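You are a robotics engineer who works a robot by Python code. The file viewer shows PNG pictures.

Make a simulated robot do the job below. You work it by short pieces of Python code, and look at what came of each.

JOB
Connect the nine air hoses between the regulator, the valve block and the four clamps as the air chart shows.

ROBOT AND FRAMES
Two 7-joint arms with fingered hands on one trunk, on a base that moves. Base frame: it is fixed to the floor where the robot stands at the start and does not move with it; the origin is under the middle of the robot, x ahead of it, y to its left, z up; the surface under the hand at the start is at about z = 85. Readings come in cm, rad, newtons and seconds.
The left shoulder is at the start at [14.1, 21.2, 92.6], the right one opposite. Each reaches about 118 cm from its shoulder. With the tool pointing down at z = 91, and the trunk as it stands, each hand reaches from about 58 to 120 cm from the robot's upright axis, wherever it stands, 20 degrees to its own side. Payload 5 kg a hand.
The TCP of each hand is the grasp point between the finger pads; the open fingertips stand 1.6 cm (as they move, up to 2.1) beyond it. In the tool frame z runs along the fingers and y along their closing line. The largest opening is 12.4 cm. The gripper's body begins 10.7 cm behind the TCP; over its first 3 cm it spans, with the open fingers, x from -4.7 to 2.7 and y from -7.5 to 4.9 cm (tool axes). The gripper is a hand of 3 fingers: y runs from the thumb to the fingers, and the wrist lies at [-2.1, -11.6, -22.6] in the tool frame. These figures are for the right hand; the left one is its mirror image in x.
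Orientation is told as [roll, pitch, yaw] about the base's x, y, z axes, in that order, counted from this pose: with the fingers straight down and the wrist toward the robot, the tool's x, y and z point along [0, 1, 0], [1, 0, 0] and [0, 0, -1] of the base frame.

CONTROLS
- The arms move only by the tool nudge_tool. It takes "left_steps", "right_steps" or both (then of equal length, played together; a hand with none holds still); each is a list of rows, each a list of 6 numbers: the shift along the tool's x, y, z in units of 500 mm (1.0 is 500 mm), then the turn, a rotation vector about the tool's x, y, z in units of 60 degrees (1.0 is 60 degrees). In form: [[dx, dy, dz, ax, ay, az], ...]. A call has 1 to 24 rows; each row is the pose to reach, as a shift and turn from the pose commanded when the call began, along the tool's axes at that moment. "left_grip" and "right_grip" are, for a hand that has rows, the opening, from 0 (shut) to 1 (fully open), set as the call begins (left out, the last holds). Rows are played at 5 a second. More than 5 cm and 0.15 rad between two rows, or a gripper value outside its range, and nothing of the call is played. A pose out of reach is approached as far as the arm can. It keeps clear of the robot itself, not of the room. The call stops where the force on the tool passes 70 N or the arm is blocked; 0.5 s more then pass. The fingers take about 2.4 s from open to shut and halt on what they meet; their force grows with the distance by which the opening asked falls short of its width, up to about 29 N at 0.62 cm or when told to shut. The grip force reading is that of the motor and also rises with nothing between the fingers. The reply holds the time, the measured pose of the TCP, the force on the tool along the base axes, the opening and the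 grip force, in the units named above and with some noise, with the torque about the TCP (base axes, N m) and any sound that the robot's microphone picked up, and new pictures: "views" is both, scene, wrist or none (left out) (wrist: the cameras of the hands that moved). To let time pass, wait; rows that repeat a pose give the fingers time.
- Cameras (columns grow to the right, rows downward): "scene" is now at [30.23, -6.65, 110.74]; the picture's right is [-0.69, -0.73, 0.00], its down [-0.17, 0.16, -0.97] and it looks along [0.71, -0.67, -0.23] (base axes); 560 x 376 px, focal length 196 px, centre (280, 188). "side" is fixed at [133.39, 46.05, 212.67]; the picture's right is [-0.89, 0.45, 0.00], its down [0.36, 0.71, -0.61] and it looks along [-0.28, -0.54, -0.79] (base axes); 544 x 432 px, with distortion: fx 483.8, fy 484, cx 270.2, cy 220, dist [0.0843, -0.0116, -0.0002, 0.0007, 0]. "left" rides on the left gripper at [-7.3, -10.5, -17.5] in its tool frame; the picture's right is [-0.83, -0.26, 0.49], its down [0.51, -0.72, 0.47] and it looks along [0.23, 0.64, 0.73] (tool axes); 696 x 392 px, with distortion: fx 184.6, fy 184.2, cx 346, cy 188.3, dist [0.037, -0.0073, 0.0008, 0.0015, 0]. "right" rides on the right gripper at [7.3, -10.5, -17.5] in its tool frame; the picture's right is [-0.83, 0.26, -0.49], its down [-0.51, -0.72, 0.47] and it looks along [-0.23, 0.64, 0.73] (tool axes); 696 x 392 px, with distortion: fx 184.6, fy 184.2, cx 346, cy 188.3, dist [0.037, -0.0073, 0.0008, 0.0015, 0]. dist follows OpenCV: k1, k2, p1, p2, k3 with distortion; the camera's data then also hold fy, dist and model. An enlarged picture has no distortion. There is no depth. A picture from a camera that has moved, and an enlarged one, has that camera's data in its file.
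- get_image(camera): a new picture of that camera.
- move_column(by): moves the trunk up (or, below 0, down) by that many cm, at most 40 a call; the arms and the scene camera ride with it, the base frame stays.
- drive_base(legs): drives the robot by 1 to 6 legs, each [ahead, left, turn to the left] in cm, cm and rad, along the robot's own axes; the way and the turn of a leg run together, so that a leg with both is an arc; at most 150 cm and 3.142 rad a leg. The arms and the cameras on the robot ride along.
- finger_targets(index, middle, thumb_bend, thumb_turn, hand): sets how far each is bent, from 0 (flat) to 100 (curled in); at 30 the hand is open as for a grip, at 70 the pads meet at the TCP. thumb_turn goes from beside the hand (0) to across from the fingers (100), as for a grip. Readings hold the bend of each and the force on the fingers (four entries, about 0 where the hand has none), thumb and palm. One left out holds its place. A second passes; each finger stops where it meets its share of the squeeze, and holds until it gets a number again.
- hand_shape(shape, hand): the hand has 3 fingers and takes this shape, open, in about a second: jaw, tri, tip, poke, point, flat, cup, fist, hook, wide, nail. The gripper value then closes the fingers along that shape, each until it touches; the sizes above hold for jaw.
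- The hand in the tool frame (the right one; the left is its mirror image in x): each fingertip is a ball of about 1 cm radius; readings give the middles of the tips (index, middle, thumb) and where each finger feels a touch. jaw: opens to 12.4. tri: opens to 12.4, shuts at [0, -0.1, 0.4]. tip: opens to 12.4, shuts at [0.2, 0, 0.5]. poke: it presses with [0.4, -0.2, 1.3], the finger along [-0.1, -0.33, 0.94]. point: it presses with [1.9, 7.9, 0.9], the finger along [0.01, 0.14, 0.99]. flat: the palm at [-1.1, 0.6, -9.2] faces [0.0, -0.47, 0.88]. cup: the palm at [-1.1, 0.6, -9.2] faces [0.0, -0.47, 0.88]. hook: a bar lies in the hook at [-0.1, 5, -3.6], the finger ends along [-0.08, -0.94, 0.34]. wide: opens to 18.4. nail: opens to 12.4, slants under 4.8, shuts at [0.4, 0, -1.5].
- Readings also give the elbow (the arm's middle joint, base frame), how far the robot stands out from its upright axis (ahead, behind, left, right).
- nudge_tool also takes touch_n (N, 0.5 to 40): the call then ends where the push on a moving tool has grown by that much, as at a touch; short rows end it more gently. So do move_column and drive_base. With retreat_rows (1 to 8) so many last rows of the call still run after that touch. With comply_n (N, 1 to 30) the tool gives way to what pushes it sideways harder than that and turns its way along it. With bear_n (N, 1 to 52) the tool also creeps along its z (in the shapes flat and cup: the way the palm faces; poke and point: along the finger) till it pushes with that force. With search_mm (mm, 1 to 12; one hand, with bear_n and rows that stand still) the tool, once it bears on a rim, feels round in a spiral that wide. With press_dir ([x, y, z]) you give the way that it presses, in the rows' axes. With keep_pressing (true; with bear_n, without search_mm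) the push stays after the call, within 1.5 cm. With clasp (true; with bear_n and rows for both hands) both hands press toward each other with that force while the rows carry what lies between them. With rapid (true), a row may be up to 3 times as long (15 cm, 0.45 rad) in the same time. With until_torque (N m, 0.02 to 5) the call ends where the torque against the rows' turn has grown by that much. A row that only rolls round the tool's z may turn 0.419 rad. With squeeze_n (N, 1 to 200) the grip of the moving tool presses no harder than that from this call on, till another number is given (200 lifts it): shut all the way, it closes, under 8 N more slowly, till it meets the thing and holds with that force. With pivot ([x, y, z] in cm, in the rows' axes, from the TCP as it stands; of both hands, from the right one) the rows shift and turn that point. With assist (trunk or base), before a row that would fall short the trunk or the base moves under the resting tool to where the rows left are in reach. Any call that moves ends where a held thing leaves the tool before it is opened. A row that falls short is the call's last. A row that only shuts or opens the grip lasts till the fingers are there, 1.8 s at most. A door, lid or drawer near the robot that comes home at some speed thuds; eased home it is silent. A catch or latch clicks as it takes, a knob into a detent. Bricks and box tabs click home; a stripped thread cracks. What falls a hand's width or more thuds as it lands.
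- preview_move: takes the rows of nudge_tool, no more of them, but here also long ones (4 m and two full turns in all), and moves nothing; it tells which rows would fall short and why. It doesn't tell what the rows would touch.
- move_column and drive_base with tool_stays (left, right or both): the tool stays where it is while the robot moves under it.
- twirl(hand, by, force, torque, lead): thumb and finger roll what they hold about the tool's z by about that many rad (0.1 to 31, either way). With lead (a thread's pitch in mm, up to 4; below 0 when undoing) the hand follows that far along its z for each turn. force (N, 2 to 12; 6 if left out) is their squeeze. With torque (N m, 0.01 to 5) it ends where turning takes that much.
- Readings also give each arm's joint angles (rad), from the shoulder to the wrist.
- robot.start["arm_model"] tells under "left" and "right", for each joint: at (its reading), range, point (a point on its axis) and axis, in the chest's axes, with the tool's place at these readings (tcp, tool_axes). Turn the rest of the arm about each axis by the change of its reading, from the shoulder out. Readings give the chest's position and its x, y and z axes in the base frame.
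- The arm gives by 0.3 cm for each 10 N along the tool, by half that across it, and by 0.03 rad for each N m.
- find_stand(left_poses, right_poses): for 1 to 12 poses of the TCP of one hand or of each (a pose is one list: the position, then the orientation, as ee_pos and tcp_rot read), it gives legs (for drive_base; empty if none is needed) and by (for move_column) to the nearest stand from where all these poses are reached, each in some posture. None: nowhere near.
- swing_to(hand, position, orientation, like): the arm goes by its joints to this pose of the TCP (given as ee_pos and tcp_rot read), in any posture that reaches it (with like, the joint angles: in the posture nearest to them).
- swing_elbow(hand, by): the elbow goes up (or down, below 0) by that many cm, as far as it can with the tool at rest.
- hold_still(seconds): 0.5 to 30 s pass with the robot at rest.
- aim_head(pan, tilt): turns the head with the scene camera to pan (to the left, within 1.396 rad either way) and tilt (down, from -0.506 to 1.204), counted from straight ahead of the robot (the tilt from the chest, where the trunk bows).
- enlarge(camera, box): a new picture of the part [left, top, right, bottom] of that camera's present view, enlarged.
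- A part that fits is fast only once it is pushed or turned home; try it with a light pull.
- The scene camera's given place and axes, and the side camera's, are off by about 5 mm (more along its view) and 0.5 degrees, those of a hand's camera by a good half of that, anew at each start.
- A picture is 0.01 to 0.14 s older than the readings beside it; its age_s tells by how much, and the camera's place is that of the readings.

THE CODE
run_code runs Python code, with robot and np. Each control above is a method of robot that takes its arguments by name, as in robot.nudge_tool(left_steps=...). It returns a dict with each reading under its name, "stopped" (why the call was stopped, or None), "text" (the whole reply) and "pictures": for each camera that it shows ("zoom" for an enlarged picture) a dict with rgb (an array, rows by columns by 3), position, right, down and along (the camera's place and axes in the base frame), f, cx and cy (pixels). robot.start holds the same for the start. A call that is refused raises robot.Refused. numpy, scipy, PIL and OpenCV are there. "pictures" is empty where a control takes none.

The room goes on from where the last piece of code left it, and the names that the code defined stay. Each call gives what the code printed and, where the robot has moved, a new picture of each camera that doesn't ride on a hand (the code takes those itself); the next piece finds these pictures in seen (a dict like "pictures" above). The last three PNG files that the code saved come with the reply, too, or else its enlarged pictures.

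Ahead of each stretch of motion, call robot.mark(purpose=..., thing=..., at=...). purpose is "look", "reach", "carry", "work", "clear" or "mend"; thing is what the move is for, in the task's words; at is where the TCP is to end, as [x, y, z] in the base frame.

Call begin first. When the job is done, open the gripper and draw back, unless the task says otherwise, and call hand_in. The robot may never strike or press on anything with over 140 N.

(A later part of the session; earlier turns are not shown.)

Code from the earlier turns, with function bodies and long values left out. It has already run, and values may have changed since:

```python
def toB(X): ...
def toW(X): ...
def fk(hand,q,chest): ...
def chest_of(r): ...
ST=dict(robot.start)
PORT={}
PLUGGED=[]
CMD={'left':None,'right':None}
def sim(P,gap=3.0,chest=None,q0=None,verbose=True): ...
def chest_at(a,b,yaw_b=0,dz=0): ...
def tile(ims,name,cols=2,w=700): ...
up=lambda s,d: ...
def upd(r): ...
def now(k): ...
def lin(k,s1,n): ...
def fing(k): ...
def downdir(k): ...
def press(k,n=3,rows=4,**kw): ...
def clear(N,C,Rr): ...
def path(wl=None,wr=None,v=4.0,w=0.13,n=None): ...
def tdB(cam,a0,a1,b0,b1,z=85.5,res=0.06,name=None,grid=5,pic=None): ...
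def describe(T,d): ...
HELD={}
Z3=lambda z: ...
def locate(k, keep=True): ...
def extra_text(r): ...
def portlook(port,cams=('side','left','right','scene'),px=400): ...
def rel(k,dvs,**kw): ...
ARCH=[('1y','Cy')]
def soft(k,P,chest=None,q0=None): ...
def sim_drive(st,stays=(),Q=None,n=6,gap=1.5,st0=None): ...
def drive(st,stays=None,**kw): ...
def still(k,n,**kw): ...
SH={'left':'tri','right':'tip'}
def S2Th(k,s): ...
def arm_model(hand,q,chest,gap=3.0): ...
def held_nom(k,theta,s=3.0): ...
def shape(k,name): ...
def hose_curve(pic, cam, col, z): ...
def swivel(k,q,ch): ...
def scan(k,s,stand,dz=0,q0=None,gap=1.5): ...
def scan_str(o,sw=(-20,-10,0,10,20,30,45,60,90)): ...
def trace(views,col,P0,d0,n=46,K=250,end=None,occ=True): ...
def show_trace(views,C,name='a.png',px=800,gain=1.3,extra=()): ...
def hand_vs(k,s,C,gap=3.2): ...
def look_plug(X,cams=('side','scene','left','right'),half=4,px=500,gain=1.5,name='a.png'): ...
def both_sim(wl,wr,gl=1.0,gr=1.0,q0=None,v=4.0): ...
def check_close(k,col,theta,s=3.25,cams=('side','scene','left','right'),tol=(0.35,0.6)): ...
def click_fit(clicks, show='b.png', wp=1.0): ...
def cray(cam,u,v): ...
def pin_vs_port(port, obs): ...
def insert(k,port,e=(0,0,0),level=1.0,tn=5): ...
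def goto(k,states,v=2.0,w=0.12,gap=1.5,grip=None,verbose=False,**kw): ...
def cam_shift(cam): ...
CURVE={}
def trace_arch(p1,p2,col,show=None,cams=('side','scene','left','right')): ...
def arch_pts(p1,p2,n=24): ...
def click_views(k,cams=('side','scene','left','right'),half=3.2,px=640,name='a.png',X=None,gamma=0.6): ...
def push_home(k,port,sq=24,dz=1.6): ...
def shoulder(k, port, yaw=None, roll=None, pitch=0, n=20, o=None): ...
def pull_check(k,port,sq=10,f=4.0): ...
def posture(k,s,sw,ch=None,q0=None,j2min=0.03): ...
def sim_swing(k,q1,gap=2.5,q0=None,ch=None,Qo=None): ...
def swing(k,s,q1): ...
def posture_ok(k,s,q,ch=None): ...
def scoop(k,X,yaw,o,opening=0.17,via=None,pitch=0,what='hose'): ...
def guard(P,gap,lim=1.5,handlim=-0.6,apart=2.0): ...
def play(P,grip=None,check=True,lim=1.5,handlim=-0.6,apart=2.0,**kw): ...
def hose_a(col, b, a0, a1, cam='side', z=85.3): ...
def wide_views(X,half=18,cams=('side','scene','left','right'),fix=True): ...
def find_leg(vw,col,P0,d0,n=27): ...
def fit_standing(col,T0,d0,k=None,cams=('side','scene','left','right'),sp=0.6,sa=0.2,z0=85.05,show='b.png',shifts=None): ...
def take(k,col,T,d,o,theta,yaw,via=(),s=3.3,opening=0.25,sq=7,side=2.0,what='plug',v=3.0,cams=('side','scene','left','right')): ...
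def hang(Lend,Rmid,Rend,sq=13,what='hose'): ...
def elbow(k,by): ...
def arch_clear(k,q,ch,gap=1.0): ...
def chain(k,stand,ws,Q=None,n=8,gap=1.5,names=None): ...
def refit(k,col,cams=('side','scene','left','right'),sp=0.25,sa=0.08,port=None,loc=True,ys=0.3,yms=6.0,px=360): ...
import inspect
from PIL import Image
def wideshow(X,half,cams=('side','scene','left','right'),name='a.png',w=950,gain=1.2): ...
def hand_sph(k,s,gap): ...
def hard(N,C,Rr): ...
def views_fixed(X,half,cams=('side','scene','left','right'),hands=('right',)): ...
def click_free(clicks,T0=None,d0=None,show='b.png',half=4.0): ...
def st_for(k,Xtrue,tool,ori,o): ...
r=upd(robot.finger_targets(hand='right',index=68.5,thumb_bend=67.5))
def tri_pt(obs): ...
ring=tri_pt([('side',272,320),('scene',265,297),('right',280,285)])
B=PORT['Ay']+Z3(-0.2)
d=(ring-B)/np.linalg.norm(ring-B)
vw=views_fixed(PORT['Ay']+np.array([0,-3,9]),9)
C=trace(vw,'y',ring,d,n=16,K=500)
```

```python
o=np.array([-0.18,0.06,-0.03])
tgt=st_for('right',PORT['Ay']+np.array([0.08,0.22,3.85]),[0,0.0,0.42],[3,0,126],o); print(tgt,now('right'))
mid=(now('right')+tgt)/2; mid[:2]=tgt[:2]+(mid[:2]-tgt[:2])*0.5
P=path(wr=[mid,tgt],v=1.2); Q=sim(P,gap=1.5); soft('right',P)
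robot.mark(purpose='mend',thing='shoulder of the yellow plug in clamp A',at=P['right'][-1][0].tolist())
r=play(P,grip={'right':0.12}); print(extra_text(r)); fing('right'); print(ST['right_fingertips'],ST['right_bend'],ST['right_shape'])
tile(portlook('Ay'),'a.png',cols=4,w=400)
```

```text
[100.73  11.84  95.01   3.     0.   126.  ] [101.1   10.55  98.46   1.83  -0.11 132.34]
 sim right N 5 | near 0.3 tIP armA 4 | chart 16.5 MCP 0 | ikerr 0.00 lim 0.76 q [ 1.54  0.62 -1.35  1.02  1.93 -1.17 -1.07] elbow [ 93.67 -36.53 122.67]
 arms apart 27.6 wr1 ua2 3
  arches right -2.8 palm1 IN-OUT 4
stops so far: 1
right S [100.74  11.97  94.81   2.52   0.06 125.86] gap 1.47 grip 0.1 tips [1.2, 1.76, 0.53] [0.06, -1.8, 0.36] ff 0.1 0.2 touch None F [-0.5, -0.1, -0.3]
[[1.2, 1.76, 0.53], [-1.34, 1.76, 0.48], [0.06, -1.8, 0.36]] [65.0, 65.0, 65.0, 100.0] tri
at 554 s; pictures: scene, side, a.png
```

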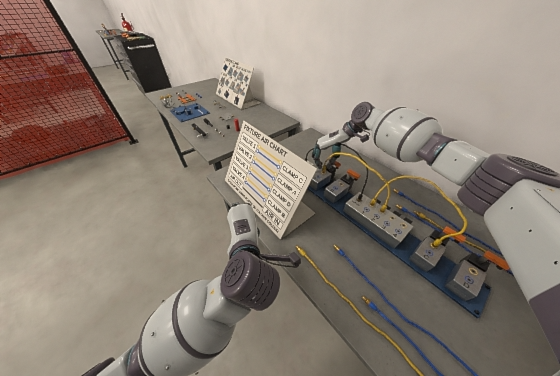

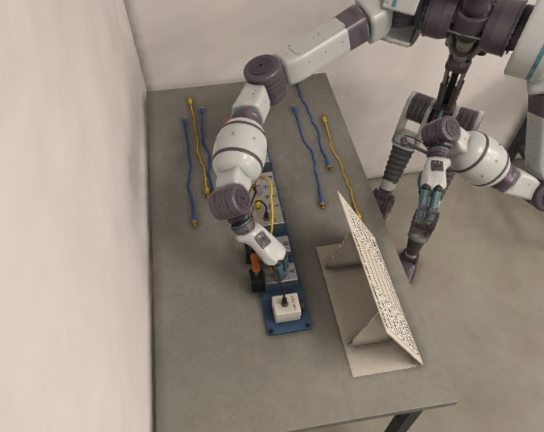

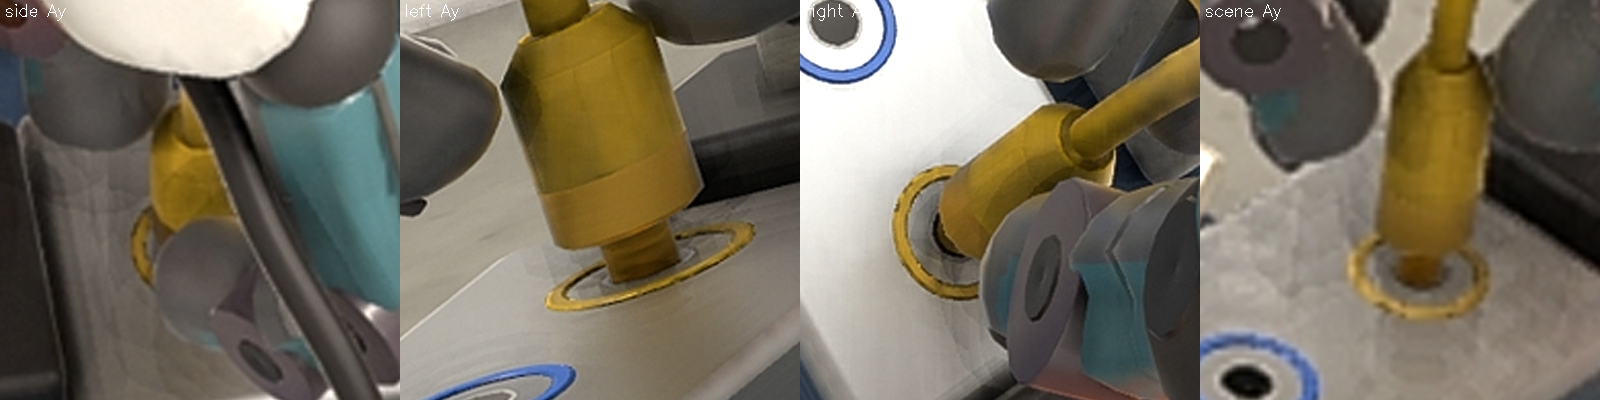

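```python
dv=PORT['Ay']+Z3(3.9)-o-now('right')[:3]; dv[:2]+=np.array([-0.07,0.1]); print(dv)
r=rel('right',[dv*0.6,dv,dv],right_grip=0.004,squeeze_n=10); fing('right'); print(ST['right_finger forces'],ST['right_fingertips'])
tile(portlook('Ay'),'a.png',cols=4,w=400)
```

```text
[ 0.01 -0.47  0.25]
  > stops so far: 1
right S [100.74  11.5   95.26   2.46   0.17 125.98] gap 0.21 grip 1.6 tips [1.21, 1.23, 0.53] [-0.04, -1.48, 0.38] ff 0.1 0.2 touch None F [0.5, 0.1, 0.9]
[0.1, 0.1, 0.0, 0.0, 0.2, 0.0] [[1.21, 1.23, 0.53], [-1.32, 0.5, 0.52], [-0.04, -1.48, 0.38]]
at 555 s; pictures: scene, side, a.png
```

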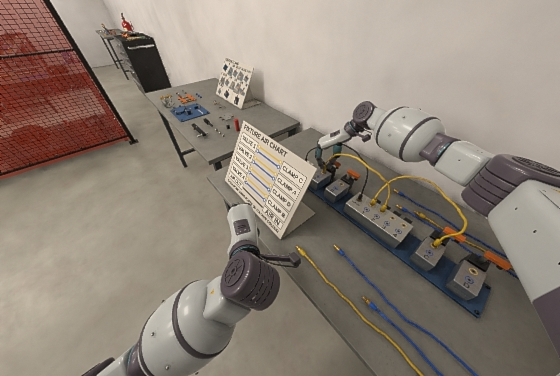

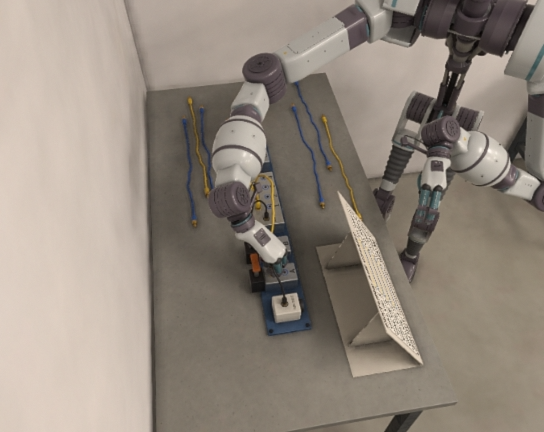

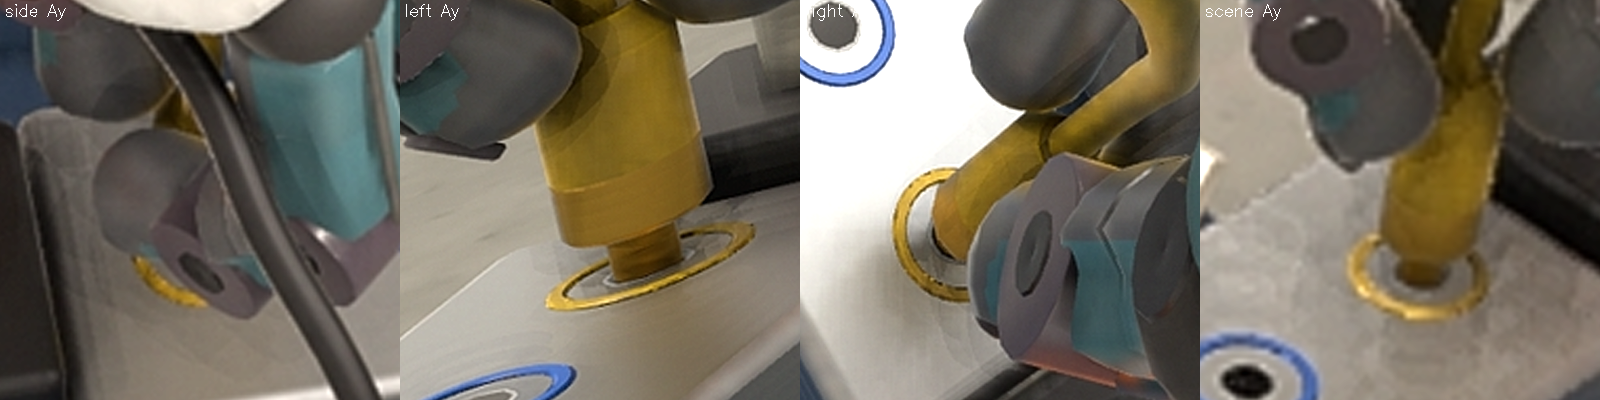

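```python
robot.mark(purpose='work',thing='press the plug home in clamp A',at=(np.array(ST['right_ee_pos'])-Z3(1.0)).tolist())
r=still('right',1,right_grip=0.004,squeeze_n=14); fing('right'); print(ST['right_finger forces'],ST['right_fingertips'])
for i in range(2):
    r=press('right',n=20+3*i,rows=6 if i==0 else 3); t=extra_text(r); print('press',t); fing('right'); print(ST['right_finger forces'],ST['right_fingertips'])
    if 'snap' in t or now('right')[2]<93.9: break
tile(portlook('Ay'),'a.png',cols=4,w=400)
```

```text
> stops so far: 1
right S [100.73  11.6   95.42   2.46   0.17 125.98] gap 0.04 grip 5.0 tips [1.25, 1.23, 0.53] [-0.04, -0.84, 0.28] ff 2.7 3.9 touch [[0.66, 0.76, 0.8], None, [-0.14, -0.22, 0.63]] F [-0.18, -0.28, 0.62]
[2.7, 0.0, 0.0, 0.1, 3.9, 0.0] [[1.25, 1.23, 0.53], [-1.26, 0.17, 0.35], [-0.04, -0.84, 0.28]]
press stops so far: 1
right S [100.61  11.56  94.94   2.41  -0.34 125.98] gap 0.04 grip 5.3 tips [1.25, 1.1, 0.49] [-0.04, -0.84, 0.28] ff 7.2 11.6 touch [[0.61, 0.78, 0.82], [-0.59, 0.18, 0.55], [0.02, -0.33, 0.78]] F [0.16, -1.25, 13.27]
[7.2, 5.8, 0.0, 0.0, 11.6, 0.0] [[1.25, 1.1, 0.49], [-1.21, 0.2, 0.3], [-0.04, -0.84, 0.28]]
press stops so far: 1
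right S [100.59  11.58  94.89   2.46  -0.34 126.04] gap 0.08 grip 5.4 tips [1.25, 1.1, 0.49] [-0.04, -0.84, 0.28] ff 7.7 13.7 touch [[0.71, 0.74, 0.82], [-0.6, 0.11, 0.54], [0.0, -0.34, 0.74]] F [0.61, -2.26, 20.17]
[7.7, 5.9, 0.1, 0.0, 13.7, 0.1] [[1.25, 1.1, 0.49], [-1.21, 0.2, 0.3], [-0.04, -0.84, 0.28]]
at 558 s; pictures: scene, side, a.png
```

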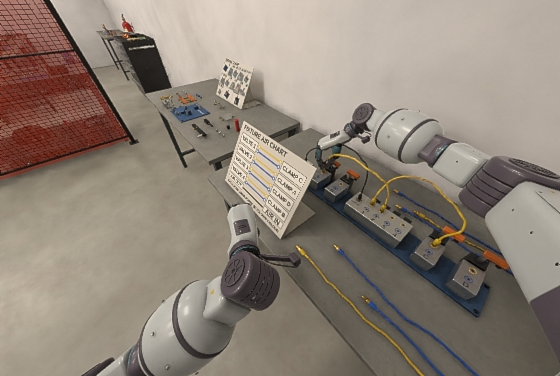

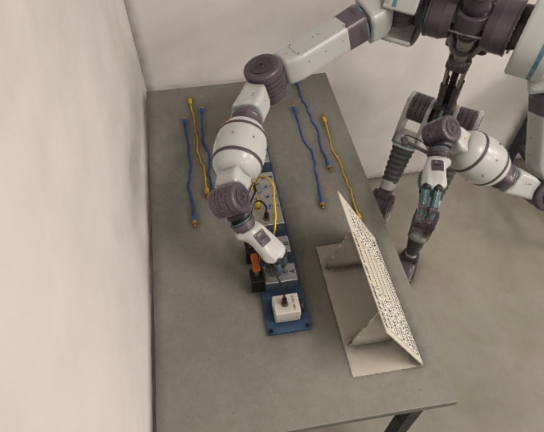

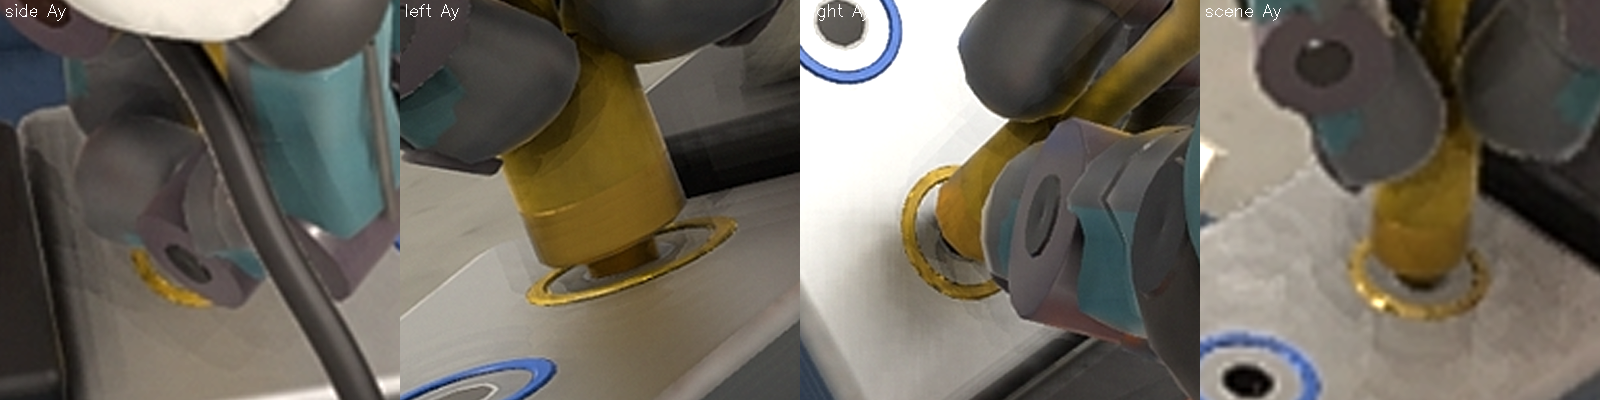

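```python
F=toB(np.array(ST['right_mean force'])); print(F)
dv=np.r_[F[:2]/np.linalg.norm(F[:2])*0.28,0]
r=rel('right',[dv*0.5,dv,dv,dv],bear_n=24,press_dir=downdir('right')); fing('right'); print(ST['right_finger forces'],ST['right_fingertips'])
tile(portlook('Ay'),'a.png',cols=4,w=400)
```

```text
[ 1.25 -1.98 20.17]
  > heard: snap | stops so far: 1
right S [100.75  11.39  94.35   2.52  -0.4  126.09] gap 0.07 grip 5.3 tips [1.25, 1.1, 0.49] [-0.04, -0.84, 0.28] ff 9.2 10.1 touch [[0.71, 0.78, 0.8], [-0.58, 0.11, 0.65], [0.0, -0.28, 0.71]] F [-0.86, -1.6, 17.04]
[9.2, 5.9, 0.1, 0.0, 10.1, 0.0] [[1.25, 1.1, 0.49], [-1.21, 0.2, 0.3], [-0.04, -0.84, 0.28]]
at 559 s; pictures: scene, side, a.png
```

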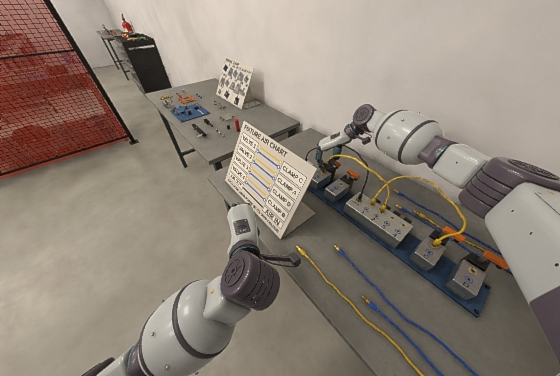

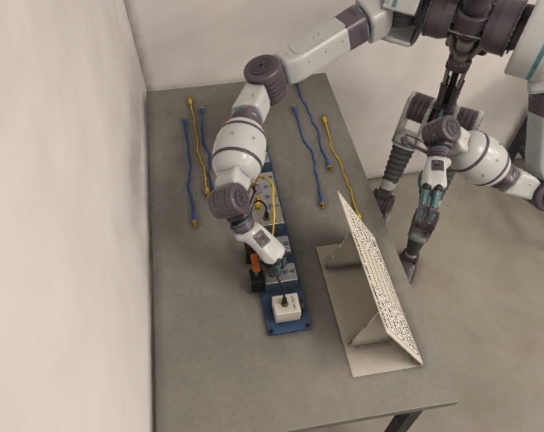

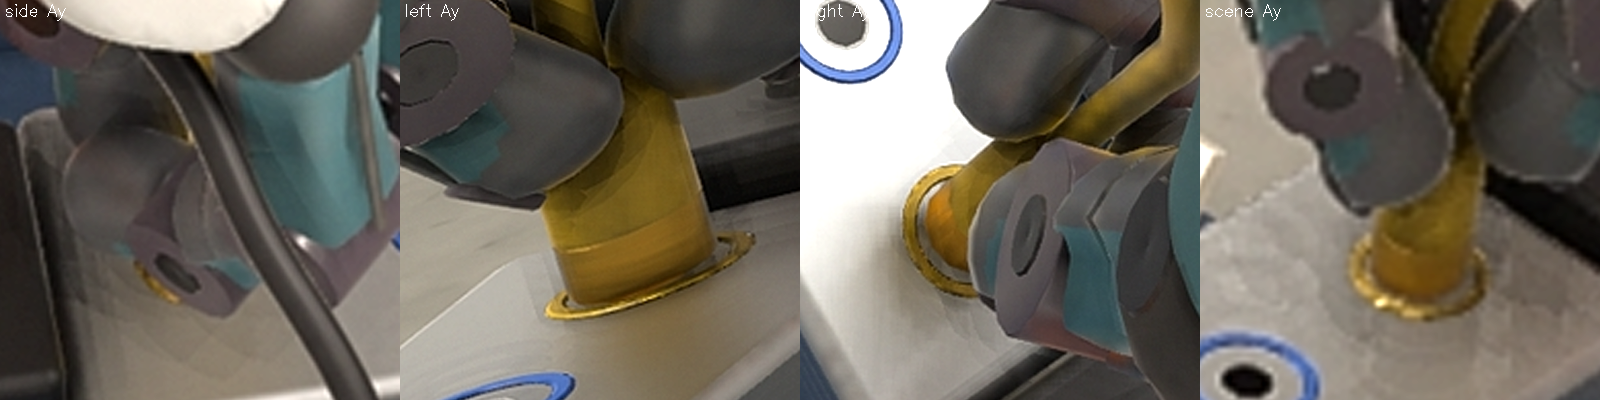

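```python
def pull_check(k,port,sq=10,f=3.0,yaw=None,o=None):
    F=ST.get(k+'_mean force',ST[k+'_wrist_force'])[2]; s=now(k)
    robot.mark(purpose='work',thing='light pull on the plug in port '+port,at=toW(PORT[port]+Z3(2.5)).tolist())
    r=rel(k,[Z3(0.045*F),Z3(0.062*F)],**{k+'_grip':0.11}); fing(k)
    s1=now(k)
    if o is None: pose,dx=locate(k,keep=False); o=toB(dx)
    tgt=np.r_[PORT[port]+Z3(2.15)-o,s1[3:]]
    if yaw is not None: tgt[5]=yaw
    r=play({k:lin(k,tgt,2)},check=False)
    r=still(k,1,**{k+'_grip':0.0},squeeze_n=sq); fing(k)
    z0=now(k)[2]; f0=ST.get(k+'_mean force',ST[k+'_wrist_force'])[2]; dz=float(np.clip((f0+f)*0.07,0.15,0.5))
    r=rel(k,[Z3(dz*u) for u in (0.6,1,1,1)]); fing(k); rise=now(k)[2]-z0; F=ST[k+'_mean force'][2]
    print('pull %.1f N, hand rose %.2f'%(-F,rise)); return F<-2.0 and rise<0.3
for yaw in (126,118,112):
    N,Cc,Rr,Ax=hand_sph('right',np.r_[PORT['Ay']+Z3(2.15),2.5,0,yaw],1.4); print(yaw,hard(N,Cc,Rr))
ok=pull_check('right','Ay',yaw=114,o=np.array([-0.1,0.12,-0.05])); print(ok)
tile(portlook('Ay'),'a.png',cols=4,w=400)
```

```text
126 ((0.0, 'tprox', 'armA'), (18.0, 'MCP'))
118 ((0.4, 'tprox', 'armA'), (17.6, 'cam'))
112 ((0.7, 'tprox', 'armA'), (16.2, 'cam'))
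  > stops so far: 1
right S [100.96  11.28  94.18   2.69  -0.17 125.98] gap 1.39 grip 0.1 tips [1.29, 1.69, 0.56] [0.02, -1.78, 0.39] ff 0.3 0.0 touch [[0.71, 1.04, 0.59], None, None] F [-0.5, 0.8, 0.8]
  > stops so far: 1
right S [100.75  11.48  93.23   2.69   0.17 113.78] gap 0.22 grip 10.7 tips [1.31, 1.17, 0.52] [0.01, -1.19, 0.37] ff 4.7 10.2 touch [[0.69, 0.64, 0.5], [-0.61, 0.69, 0.49], [0.01, -0.37, 0.43]] F [0.24, -0.83, 0.5]
  > stops so far: 1
right S [100.78  11.28  93.26   2.69   0.17 113.89] gap 0.16 grip 9.9 tips [1.31, 1.17, 0.52] [0.01, -1.19, 0.37] ff 5.3 8.6 touch [[0.69, 0.68, 0.46], [-0.51, 0.79, 0.49], [0.07, -0.38, 0.37]] F [-0.76, -1.91, -6.44]
pull 6.4 N, hand rose 0.03
True
at 564 s; pictures: scene, side, a.png
```

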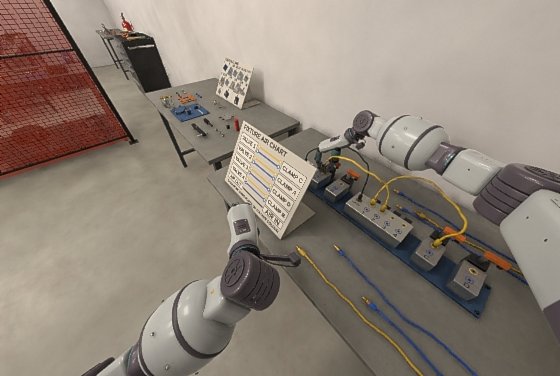

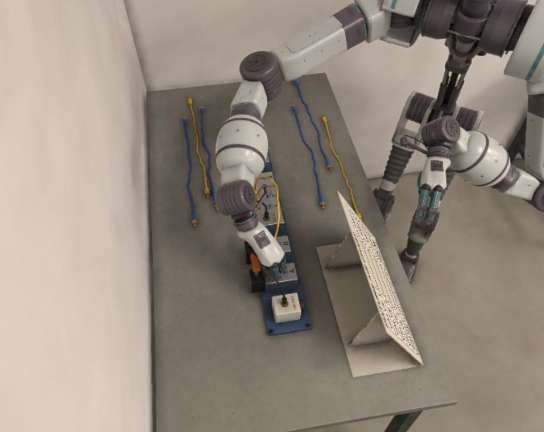

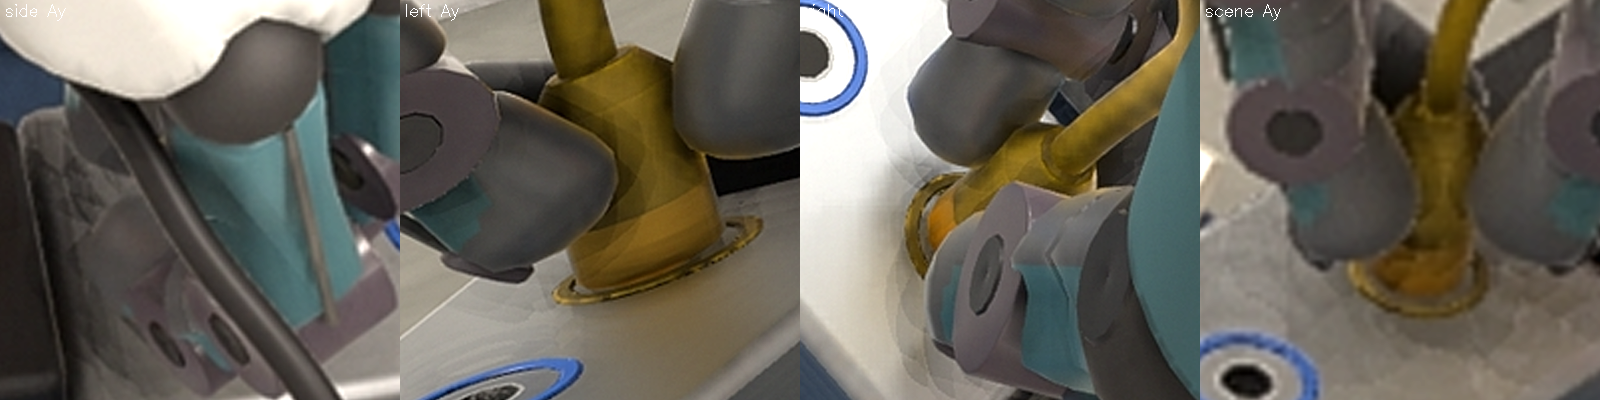

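```python
PLUGGED.append('Ay'); ARCH.append(('2y','Ay'))
CURVE[('2y','Ay')]=trace(views_fixed([98,-3,102],20),'y',PORT['Ay']+Z3(3.25),np.array([0,0,1.]),n=46,K=500,end=PORT['2y']+Z3(3.25))[::-1]; print(np.round(CURVE[('2y','Ay')][::5],1))
sR=now('right')
wr=[sR+np.array([0.2,0.4,3.5,0,0,6]),[101.8,13.5,104,3,0,128],[102,9,116,0,-5,105],[101,-5,119,0,-8,70]]
P=path(wr=wr,v=4.0); Q=sim(P,gap=2.4); soft('right',P)
SP=(20,-43,10)
for st in (SP,(22,-38,5)):
    Q3=sim_drive(st,stays=(),Q=Q,gap=2.4)
    Q3=sim_drive(st,stays=('right',),Q=Q,gap=2.4)
im=tdB('side',108,128,-88,-8,z=85.3,res=0.06,grid=5); Image.fromarray(im).save('/tmp/a.png')
```

```text
right ports ['By', 'Bb', 'Ab'] shift [-0.15  0.14 -0.07] | vs cmd [-0.28  0.13 -0.04]
scene ports ['Dy', 'Db', 'Cb', 'By', 'Bb', 'Ab', '4y', '4b', '3y', '3b', '2b', '1b'] shift [-0.11  0.5  -0.11]
[[100.5 -17.9  94.7]
 [100.2 -17.3  99.7]
 [ 99.1 -15.2 104. ]
 [ 97.  -11.5 106.6]
 [ 95.9  -6.8 107.7]
 [ 96.6  -1.9 107.7]
 [ 97.1   2.9 106.3]
 [ 98.7   6.8 103.8]
 [ 99.9   9.8 100. ]
 [100.5  11.4  95.4]]
 sim right N 16 | near 0.3 tip plugAy 0 | chart 16.7 PIP 5 | ikerr 0.00 lim 0.57 q [ 1.78  1.21 -1.37  1.94  1.29 -0.99  0.46] elbow [ 95.74 -63.53 133.55]
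 arms apart 27.5 wr1 ua2 4
  arches right -2.9 palm1 IN-OUT 1
 drive left near 8.4 tip CHART | chart 8.4 tip | lim 0.02 e 0.0 q [ 0.42  0.45 -0.85  2.49 -0.73 -1.74  0.98] el [26 -2 91] S [ 68.  -23.4 100.1  -0.3 -31.8  30.1]
 drive right near -7.5 el1 wallR | chart 25.1 tip | lim 0.57 e 0.0 q [ 1.78  1.21 -1.37  1.94  1.29 -0.99  0.46] el [  55 -102  134] S [ 96.3 -61.  119.    0.   -8.   29.9]
 apart 38.1
 drive left near 8.4 tip CHART | chart 8.4 tip | lim 0.02 e 0.0 q [ 0.42  0.45 -0.85  2.49 -0.73 -1.74  0.98] el [26 -2 91] S [ 68.  -23.4 100.1  -0.3 -31.8  30.1]
 drive right near 20.5 tip CHART | chart 20.5 tip | lim 0.53 e 0.0 q [ 1.81  0.13 -1.36  1.07  1.55 -0.96 -0.15] el [ 75 -57 133] S [101.  -5. 119.  -0.  -8.  70.]
 apart 21.8
 drive left near 6.7 tip CHART | chart 6.7 tip | lim 0.02 e 0.0 q [ 0.42  0.45 -0.85  2.49 -0.73 -1.74  0.98] el [31  3 91] S [ 71.5 -22.6 100.1  -0.3 -31.8  25.1]
 drive right near -7.5 el1 wallR | chart 25.9 tip | lim 0.57 e 0.0 q [ 1.78  1.21 -1.37  1.94  1.29 -0.99  0.46] el [  51 -100  134] S [ 96.4 -62.6 119.    0.   -8.   24.9]
 apart 38.1
 drive left near 6.7 tip CHART | chart 6.7 tip | lim 0.02 e 0.0 q [ 0.42  0.45 -0.85  2.49 -0.73 -1.74  0.98] el [31  3 91] S [ 71.5 -22.6 100.1  -0.3 -31.8  25.1]
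 drive right near 20.5 tip CHART | chart 20.5 tip | lim 0.54 e 0.0 q [ 1.8   0.14 -1.37  1.18  1.55 -0.96 -0.13] el [ 76 -57 133] S [101.  -5. 119.  -0.  -8.  70.]
 apart 21.9
at 564 s; pictures: a.png
```

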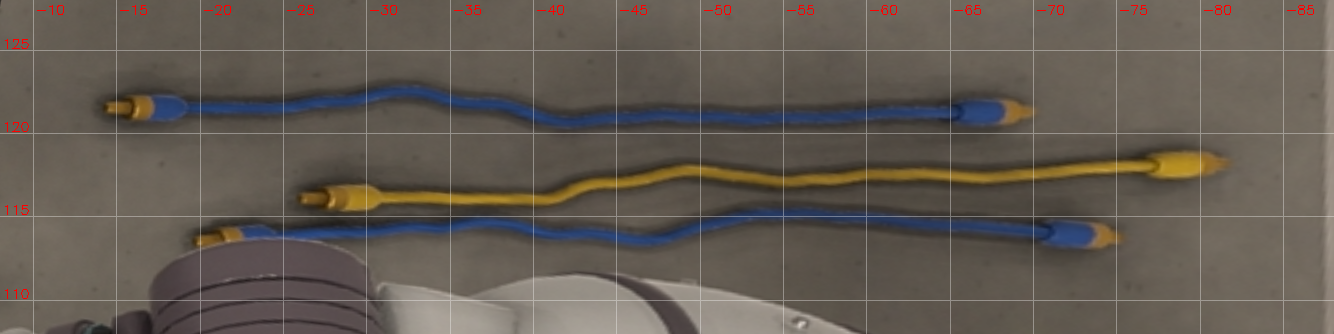

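```python
robot.mark(purpose='clear',thing='plug in clamp A',at=S2Th('right',np.array([101,-5,119,0,-8,70.]))[0].tolist())
r=rel('right',[Z3(-0.1),Z3(-0.1)],right_grip=0.19); fing('right')
sR=now('right')
wr=[sR+np.array([0.2,0.4,3.5,0,0,6]),[101.8,13.5,104,3,0,128],[102,9,116,0,-5,105],[103,-14,119,0,-8,55]]
P=path(wr=wr,v=4.0); Q=sim(P,gap=2.4); soft('right',P)
Q3=sim_drive(SP,stays=('right',),Q=Q,gap=2.4)
SH['right']='nail'
for s in ([120.7,-42,86.55,0,0,0],[120.7,-42,86.55,0,0,12],[121,-47,86.55,0,0,5]):
    o_=scan('right',np.array(s),SP,q0=Q3['right']); print(s)
    for x in o_[::2]:
        if -5<x[0]<80: print('  ',round(x[0]),round(x[2],2),np.round(x[3],2),np.round(toB(fk('right',x[3],chest_at(*SP))[2][3])),clear(*arm_model('right',x[3],chest_at(*SP),2.0))[0],arch_clear('right',x[3],chest_at(*SP),2.0))
SH['right']='tri'
```

```text
> stops so far: 1
right S [100.62  11.27  93.42   2.69   0.17 113.78] gap 2.47 grip 0.1 tips [1.21, 2.07, 0.46] [0.04, -2.3, 0.35] ff 0.0 0.0 touch None F [-0.9, 0.2, 1.0]
 sim right N 18 | near 0.3 mtip plugAy 0 | chart 16.8 MCP 3 | ikerr 0.00 lim 0.42 q [ 1.78  1.39 -1.36  2.09  1.15 -1.07  0.71] elbow [ 92.93 -71.23 134.07]
 arms apart 27.6 wr1 ua2 4
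  arches right -3.0 palm1 IN-OUT 1
 drive left near 8.4 tip CHART | chart 8.4 tip | lim 0.02 e 0.0 q [ 0.41  0.45 -0.85  2.49 -0.73 -1.74  0.99] el [26 -2 91] S [ 68.  -23.3 100.1  -0.4 -31.8  30.2]
 drive right near 16.5 el1 wallR | chart 25.7 tip | lim 0.53 e 0.0 q [ 1.81  0.31 -1.39  1.3   1.33 -0.96  0.24] el [ 75 -66 133] S [103. -14. 119.   0.  -8.  55.]
 apart 24.7
[120.7, -42, 86.55, 0, 0, 0]
   -1 0.35 [ 1.15 -0.05 -0.01  0.83 -0.17 -1.09  0.24] [ 66. -54. 107.] (3.8, 'imid', 'table') 
   12 0.44 [ 1.16  0.04 -0.22  0.83 -0.01 -1.1   0.35] [ 67. -57. 107.] (3.8, 'imid', 'table') 
   25 0.52 [ 1.19  0.12 -0.44  0.83  0.15 -1.09  0.46] [ 68. -60. 108.] (3.8, 'imid', 'table') 
   38 0.6 [ 1.24  0.2  -0.65  0.83  0.3  -1.07  0.56] [ 69. -63. 110.] (3.8, 'imid', 'table') 
   51 0.66 [ 1.3   0.26 -0.87  0.83  0.46 -1.03  0.66] [ 70. -65. 112.] (3.8, 'imid', 'table') 
   63 0.71 [ 1.37  0.31 -1.09  0.83  0.6  -0.99  0.75] [ 71. -67. 115.] (3.8, 'imid', 'table') 
   75 0.74 [ 1.45  0.34 -1.32  0.83  0.75 -0.93  0.84] [ 72. -68. 118.] (3.8, 'imid', 'table') 
[120.7, -42, 86.55, 0, 0, 12]
   -2 0.37 [ 1.16 -0.03  0.02  0.82 -0.02 -1.07 -0.03] [ 66. -55. 107.] (3.8, 'imid', 'table') 
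   11 0.46 [ 1.17  0.06 -0.19  0.82  0.14 -1.06  0.08] [ 67. -58. 107.] (3.8, 'imid', 'table') 
   24 0.54 [ 1.19  0.14 -0.41  0.82  0.3  -1.04  0.18] [ 68. -61. 108.] (3.8, 'imid', 'table') 
   37 0.62 [ 1.24  0.21 -0.62  0.82  0.45 -1.01  0.28] [ 69. -64. 110.] (3.8, 'imid', 'table') 
   50 0.68 [ 1.3   0.28 -0.84  0.82  0.6  -0.96  0.38] [ 70. -66. 112.] (3.8, 'imid', 'table') 
   62 0.73 [ 1.37  0.33 -1.07  0.82  0.75 -0.9   0.47] [ 71. -68. 115.] (3.8, 'imid', 'table') 
   75 0.76 [ 1.45  0.36 -1.29  0.82  0.89 -0.84  0.55] [ 72. -69. 117.] (3.8, 'imid', 'table') 
[121, -47, 86.55, 0, 0, 5]
   0 0.42 [ 1.13  0.01  0.01  0.87 -0.05 -1.09  0.07] [ 66. -57. 106.] (3.8, 'imid', 'table') 
   13 0.51 [ 1.14  0.11 -0.2   0.87  0.11 -1.09  0.19] [ 66. -60. 106.] (3.8, 'imid', 'table') 
   26 0.6 [ 1.17  0.2  -0.41  0.87  0.26 -1.07  0.3 ] [ 67. -64. 107.] (3.8, 'imid', 'table') 
   39 0.68 [ 1.22  0.27 -0.63  0.87  0.41 -1.04  0.4 ] [ 68. -67. 109.] (3.8, 'imid', 'table') 
   52 0.74 [ 1.28  0.34 -0.85  0.87  0.56 -0.99  0.5 ] [ 69. -69. 112.] (3.8, 'imid', 'table') 
   64 0.79 [ 1.36  0.39 -1.07  0.87  0.7  -0.94  0.6 ] [ 70. -71. 114.] (3.8, 'imid', 'table') 
   76 0.82 [ 1.44  0.42 -1.3   0.87  0.83 -0.87  0.68] [ 72. -72. 118.] (3.8, 'imid', 'table')
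at 567 s; pictures: scene, side
```

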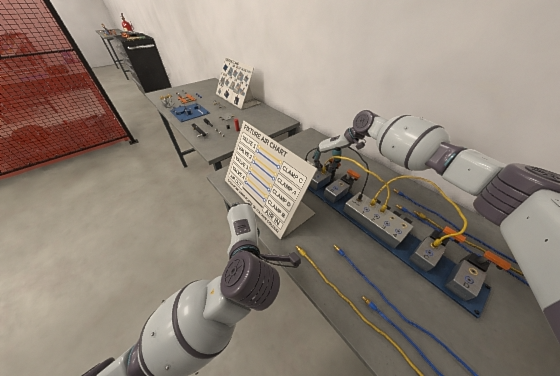

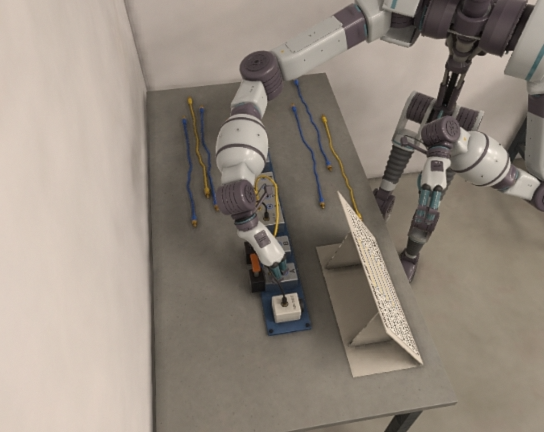

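```python
r=play(P); print(extra_text(r)); fing('right'); print(ST['right_joint angles'],toB(ST['right_elbow']))
Q3=sim_drive(SP,stays=('right',),gap=2.4)
assert toB(fk('right',Q3['right'],chest_at(*SP))[2][3])[1]>-75
tile(portlook('Ay',cams=('side','scene'))+portlook('2y',cams=('side','scene')),'a.png',cols=4,w=400)
robot.mark(purpose='reach',thing='far blue hose',at=toW(np.array([120.7,-42,87.])).tolist())
r=drive(SP,stays='right')
```

```text
stops so far: 1
right S [103.01 -14.05 119.17   0.29  -8.42  54.93] gap 2.41 grip 0.1 tips [1.21, 2.07, 0.46] [0.04, -2.3, 0.35] ff 0.0 0.0 touch None F [-0.4, 0.7, -0.5]
[1.714, 1.389, -1.3, 2.087, 1.143, -1.07, 0.707] [ 92.91 -71.03 133.86]
 drive left near 8.5 tip CHART | chart 8.5 tip | lim 0.02 e 0.0 q [ 0.41  0.45 -0.85  2.49 -0.73 -1.74  0.99] el [25 -2 91] S [ 67.9 -23.4 100.1  -0.5 -31.7  30.2]
 drive right near 16.3 el1 wallR | chart 25.8 tip | lim 0.53 e 0.0 q [ 1.78  0.31 -1.35  1.3   1.3  -0.98  0.22] el [ 75 -66 132] S [103.1 -14.1 119.1   0.2  -8.5  55. ]
 apart 24.4
t 577.5 stopped None base [7.05, -46.15, -0.121] chest [8.19, -46.73, 134.65] bow 15.3
  left tcpB [ 67.21 -23.15 100.14] F [0.0, 0.5, 1.0] gap 2.16 grip 0.2 elbowB [25.09 -1.2  90.76] q [ 0.41  0.45 -0.85  2.49 -0.73 -1.74  0.99]
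  right tcpB [102.96 -13.99 119.42] F [0.3, -0.6, 0.3] gap 2.41 grip 0.0 elbowB [ 75.09 -65.19 133.22] q [ 1.8   0.31 -1.37  1.29  1.33 -0.96  0.22]
  > stops so far: 1
stand [ 20.28 -42.05  10.13]
at 578 s; pictures: scene, side, a.png
```

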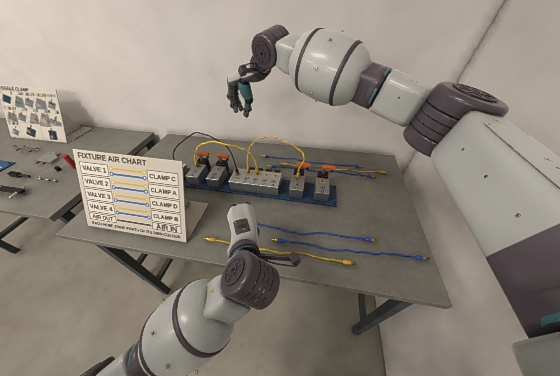

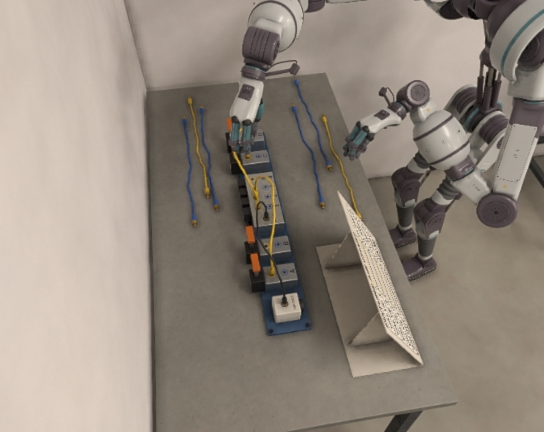

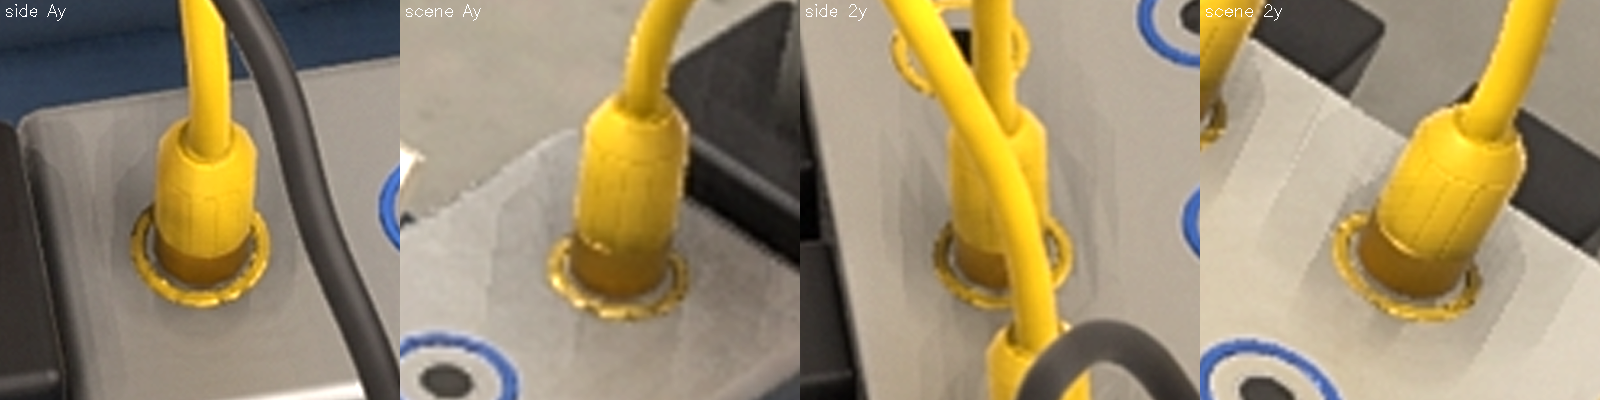

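```python
vw=views_fixed([100,-10,102],30,cams=('side','scene','right'))
def retrace(pair,col,vw,rev=False):
    p1,p2=pair[::-1] if rev else pair
    C=trace(vw,col,PORT[p1]+Z3(3.25),np.array([0,0,1.]),n=46,K=500,end=PORT[p2]+Z3(3.25)); C=C[::-1] if rev else C
    CURVE[pair]=C; print(pair,'apex',np.round(C[np.argmax(C[:,2])],1),'a range',np.round([C[:,0].min(),C[:,0].max()],1)); return C
C1=retrace(('1y','Cy'),'y',vw,rev=True); C2=retrace(('2y','Ay'),'y',vw,rev=True); C3=retrace(('IN','OUT'),'k',vw,rev=True)
show_trace(vw,C1,name='a.png',extra=[C2,C3])
for b in (-38,-40,-42,-44): hose_a('b',b,119,125)
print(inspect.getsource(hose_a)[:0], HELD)
```

```text
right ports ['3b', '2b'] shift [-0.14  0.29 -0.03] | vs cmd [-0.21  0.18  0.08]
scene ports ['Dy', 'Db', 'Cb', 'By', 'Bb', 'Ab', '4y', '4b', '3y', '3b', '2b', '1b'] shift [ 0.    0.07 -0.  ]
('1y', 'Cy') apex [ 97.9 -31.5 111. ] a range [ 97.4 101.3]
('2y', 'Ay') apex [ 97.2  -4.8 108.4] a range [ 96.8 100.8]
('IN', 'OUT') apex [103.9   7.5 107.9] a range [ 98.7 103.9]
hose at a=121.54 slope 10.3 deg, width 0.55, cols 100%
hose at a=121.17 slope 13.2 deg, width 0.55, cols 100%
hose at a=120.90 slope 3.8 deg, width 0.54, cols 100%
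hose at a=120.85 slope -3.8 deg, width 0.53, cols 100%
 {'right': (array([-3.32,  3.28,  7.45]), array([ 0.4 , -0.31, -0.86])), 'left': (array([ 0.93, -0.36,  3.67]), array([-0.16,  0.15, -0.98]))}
at 578 s; pictures: a.png
```

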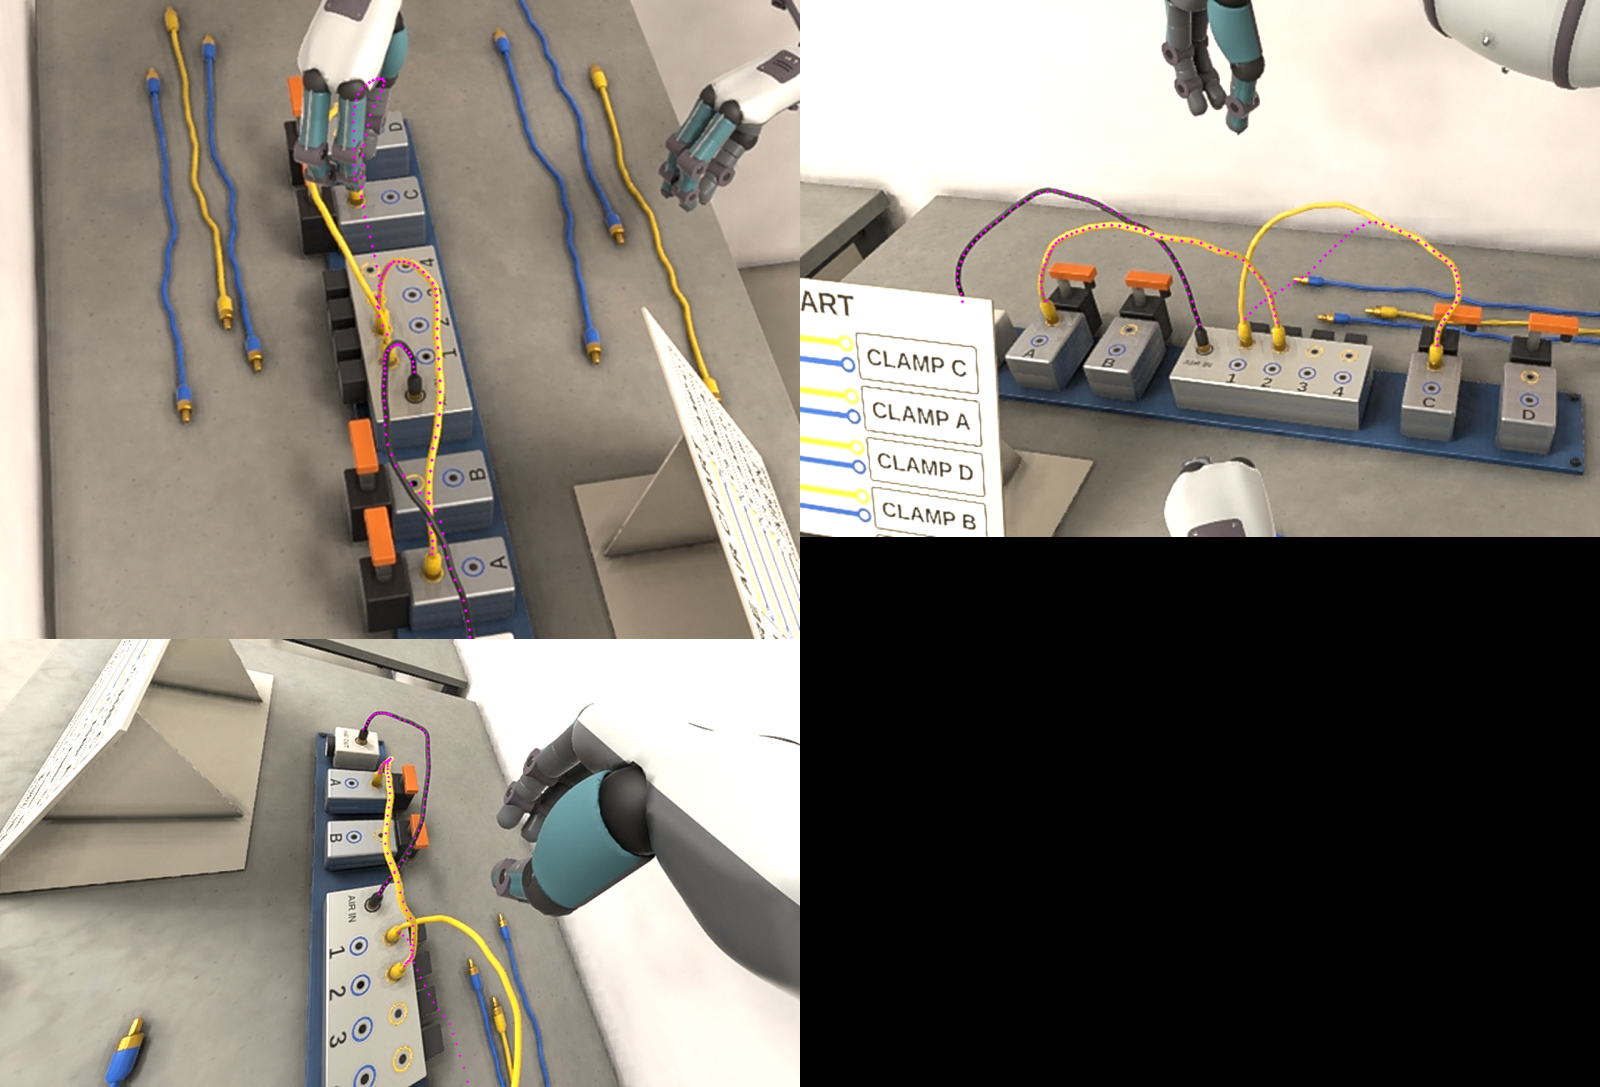

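```python
C1=retrace(('1y','Cy'),'y',vw); print(np.round(C1[::5],1))
SH['right']='nail'
o=np.array([-0.2,0.1,0.0])
for b,a_,yaw in ((-42.5,120.88,0),(-44,120.85,4)):
    g=np.r_[a_-o[0],b-o[1],86.55,0,0,yaw]
    wr=[[114,-32,115,0,-4,28],[120.5,b+1,99,0,0,yaw+4],up(g,4),g]
    P=path(wr=wr,v=4.0); Q=sim(P,gap=2.2); soft('right',P); print(arch_clear('right',Q['right'],chest_of(ST),2.0),swivel('right',Q['right'],chest_of(ST)))
SH['right']='tri'
```

```text
('1y', 'Cy') apex [106.1 -25.3 107.9] a range [100.5 106.3]
[[100.5 -13.8  94.4]
 [101.4 -14.   99.3]
 [103.2 -15.3 103.7]
 [104.8 -18.7 106.9]
 [106.2 -23.4 107.8]
 [104.9 -28.1 107.7]
 [103.2 -32.7 107.1]
 [102.4 -36.9 104.6]
 [101.9 -38.7 100.2]
 [100.8 -36.8  95.6]]
 sim right N 16 | near 1.9 imid table 15 | chart 27.7 ttip 0 | ikerr 0.00 lim 0.71 q [ 1.52  0.32 -1.54  0.74  0.92 -0.81  0.87] elbow [ 72.8  -66.55 119.8 ]
 arms apart 20.7 cam ua1 15
  arches right 3.5 wr2 1y-Cy 15
 87.79649165885048
 sim right N 16 | near 1.9 imid table 15 | chart 27.7 ttip 0 | ikerr 0.00 lim 0.72 q [ 1.52  0.36 -1.53  0.76  0.97 -0.78  0.76] elbow [ 72.61 -68.24 119.74]
 arms apart 21.7 cam ua1 15
  arches right 4.6 cam 1y-Cy 14
 87.63247916823522
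at 578 s; pictures: none, as the robot has not moved
```

```python
g=np.r_[120.88-o[0],-42.5-o[1],86.55,0,1.5,0]
robot.mark(purpose='reach',thing='far blue hose',at=S2Th('right',g)[0].tolist())
shape('right','nail'); CMD['right']=None
wr=[[114,-32,116,0,-4,28],[120.5,-41.5,100,0,0,4],up(g,3.5)]
P=path(wr=wr,v=4.0); Q=sim(P,gap=6); soft('right',P)
r=play(P,grip={'right':0.17}); print(extra_text(r)); fing('right'); print(ST['right_joint angles'],toB(ST['right_elbow']))
elbow('right',-12)
pose,dx=locate('right',keep=False); print(now('right'))
for cam in ('side','right'):
    try: hose_a('b',-42.5,119,124,cam=cam); hose_a('y',-42.5,115,119,cam=cam)
    except Exception as e: print(cam,e)
vw=wideshow([120,-42.5,87],8)
```

```text
sim right N 14 | near 5.2 imid table 13 | chart 27.8 ttip 0 | ikerr 0.00 lim 0.72 q [ 1.56  0.34 -1.53  0.78  0.97 -0.88  0.84] elbow [ 73.25 -67.38 121.62]
 arms apart 21.9 cam ua1 13
  arches right 5.2 cam 1y-Cy 13
stops so far: 1
right S [121.27 -42.71  90.03   0.11   1.55   0.22] gap 1.99 grip 0.0 tips [0.58, 2.08, -1.43] [0.39, -2.07, -1.62] ff 0.0 0.1 touch None F [0.8, 0.3, 0.2]
[1.559, 0.339, -1.518, 0.768, 0.967, -0.878, 0.819] [ 73.04 -67.1  121.68]
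elbow  [ 1.24  0.12 -0.4   0.76  0.17 -1.1   0.4 ] [ 68.51 -59.6  110.16] sw 23
right ports [] shift [0. 0. 0.] | vs cmd [-0.05  0.07 -0.02]
[121.27 -42.64  89.9    0.23   1.66   0.33]
hose at a=120.86 slope 1.1 deg, width 0.53, cols 100%
hose at a=116.58 slope -13.2 deg, width 0.62, cols 100%
hose at a=120.50 slope 8.5 deg, width 0.60, cols 71%
hose at a=116.28 slope -12.4 deg, width 0.62, cols 100%
['side', 'scene', 'left', 'right']
at 584 s; pictures: scene, side, a.png
```

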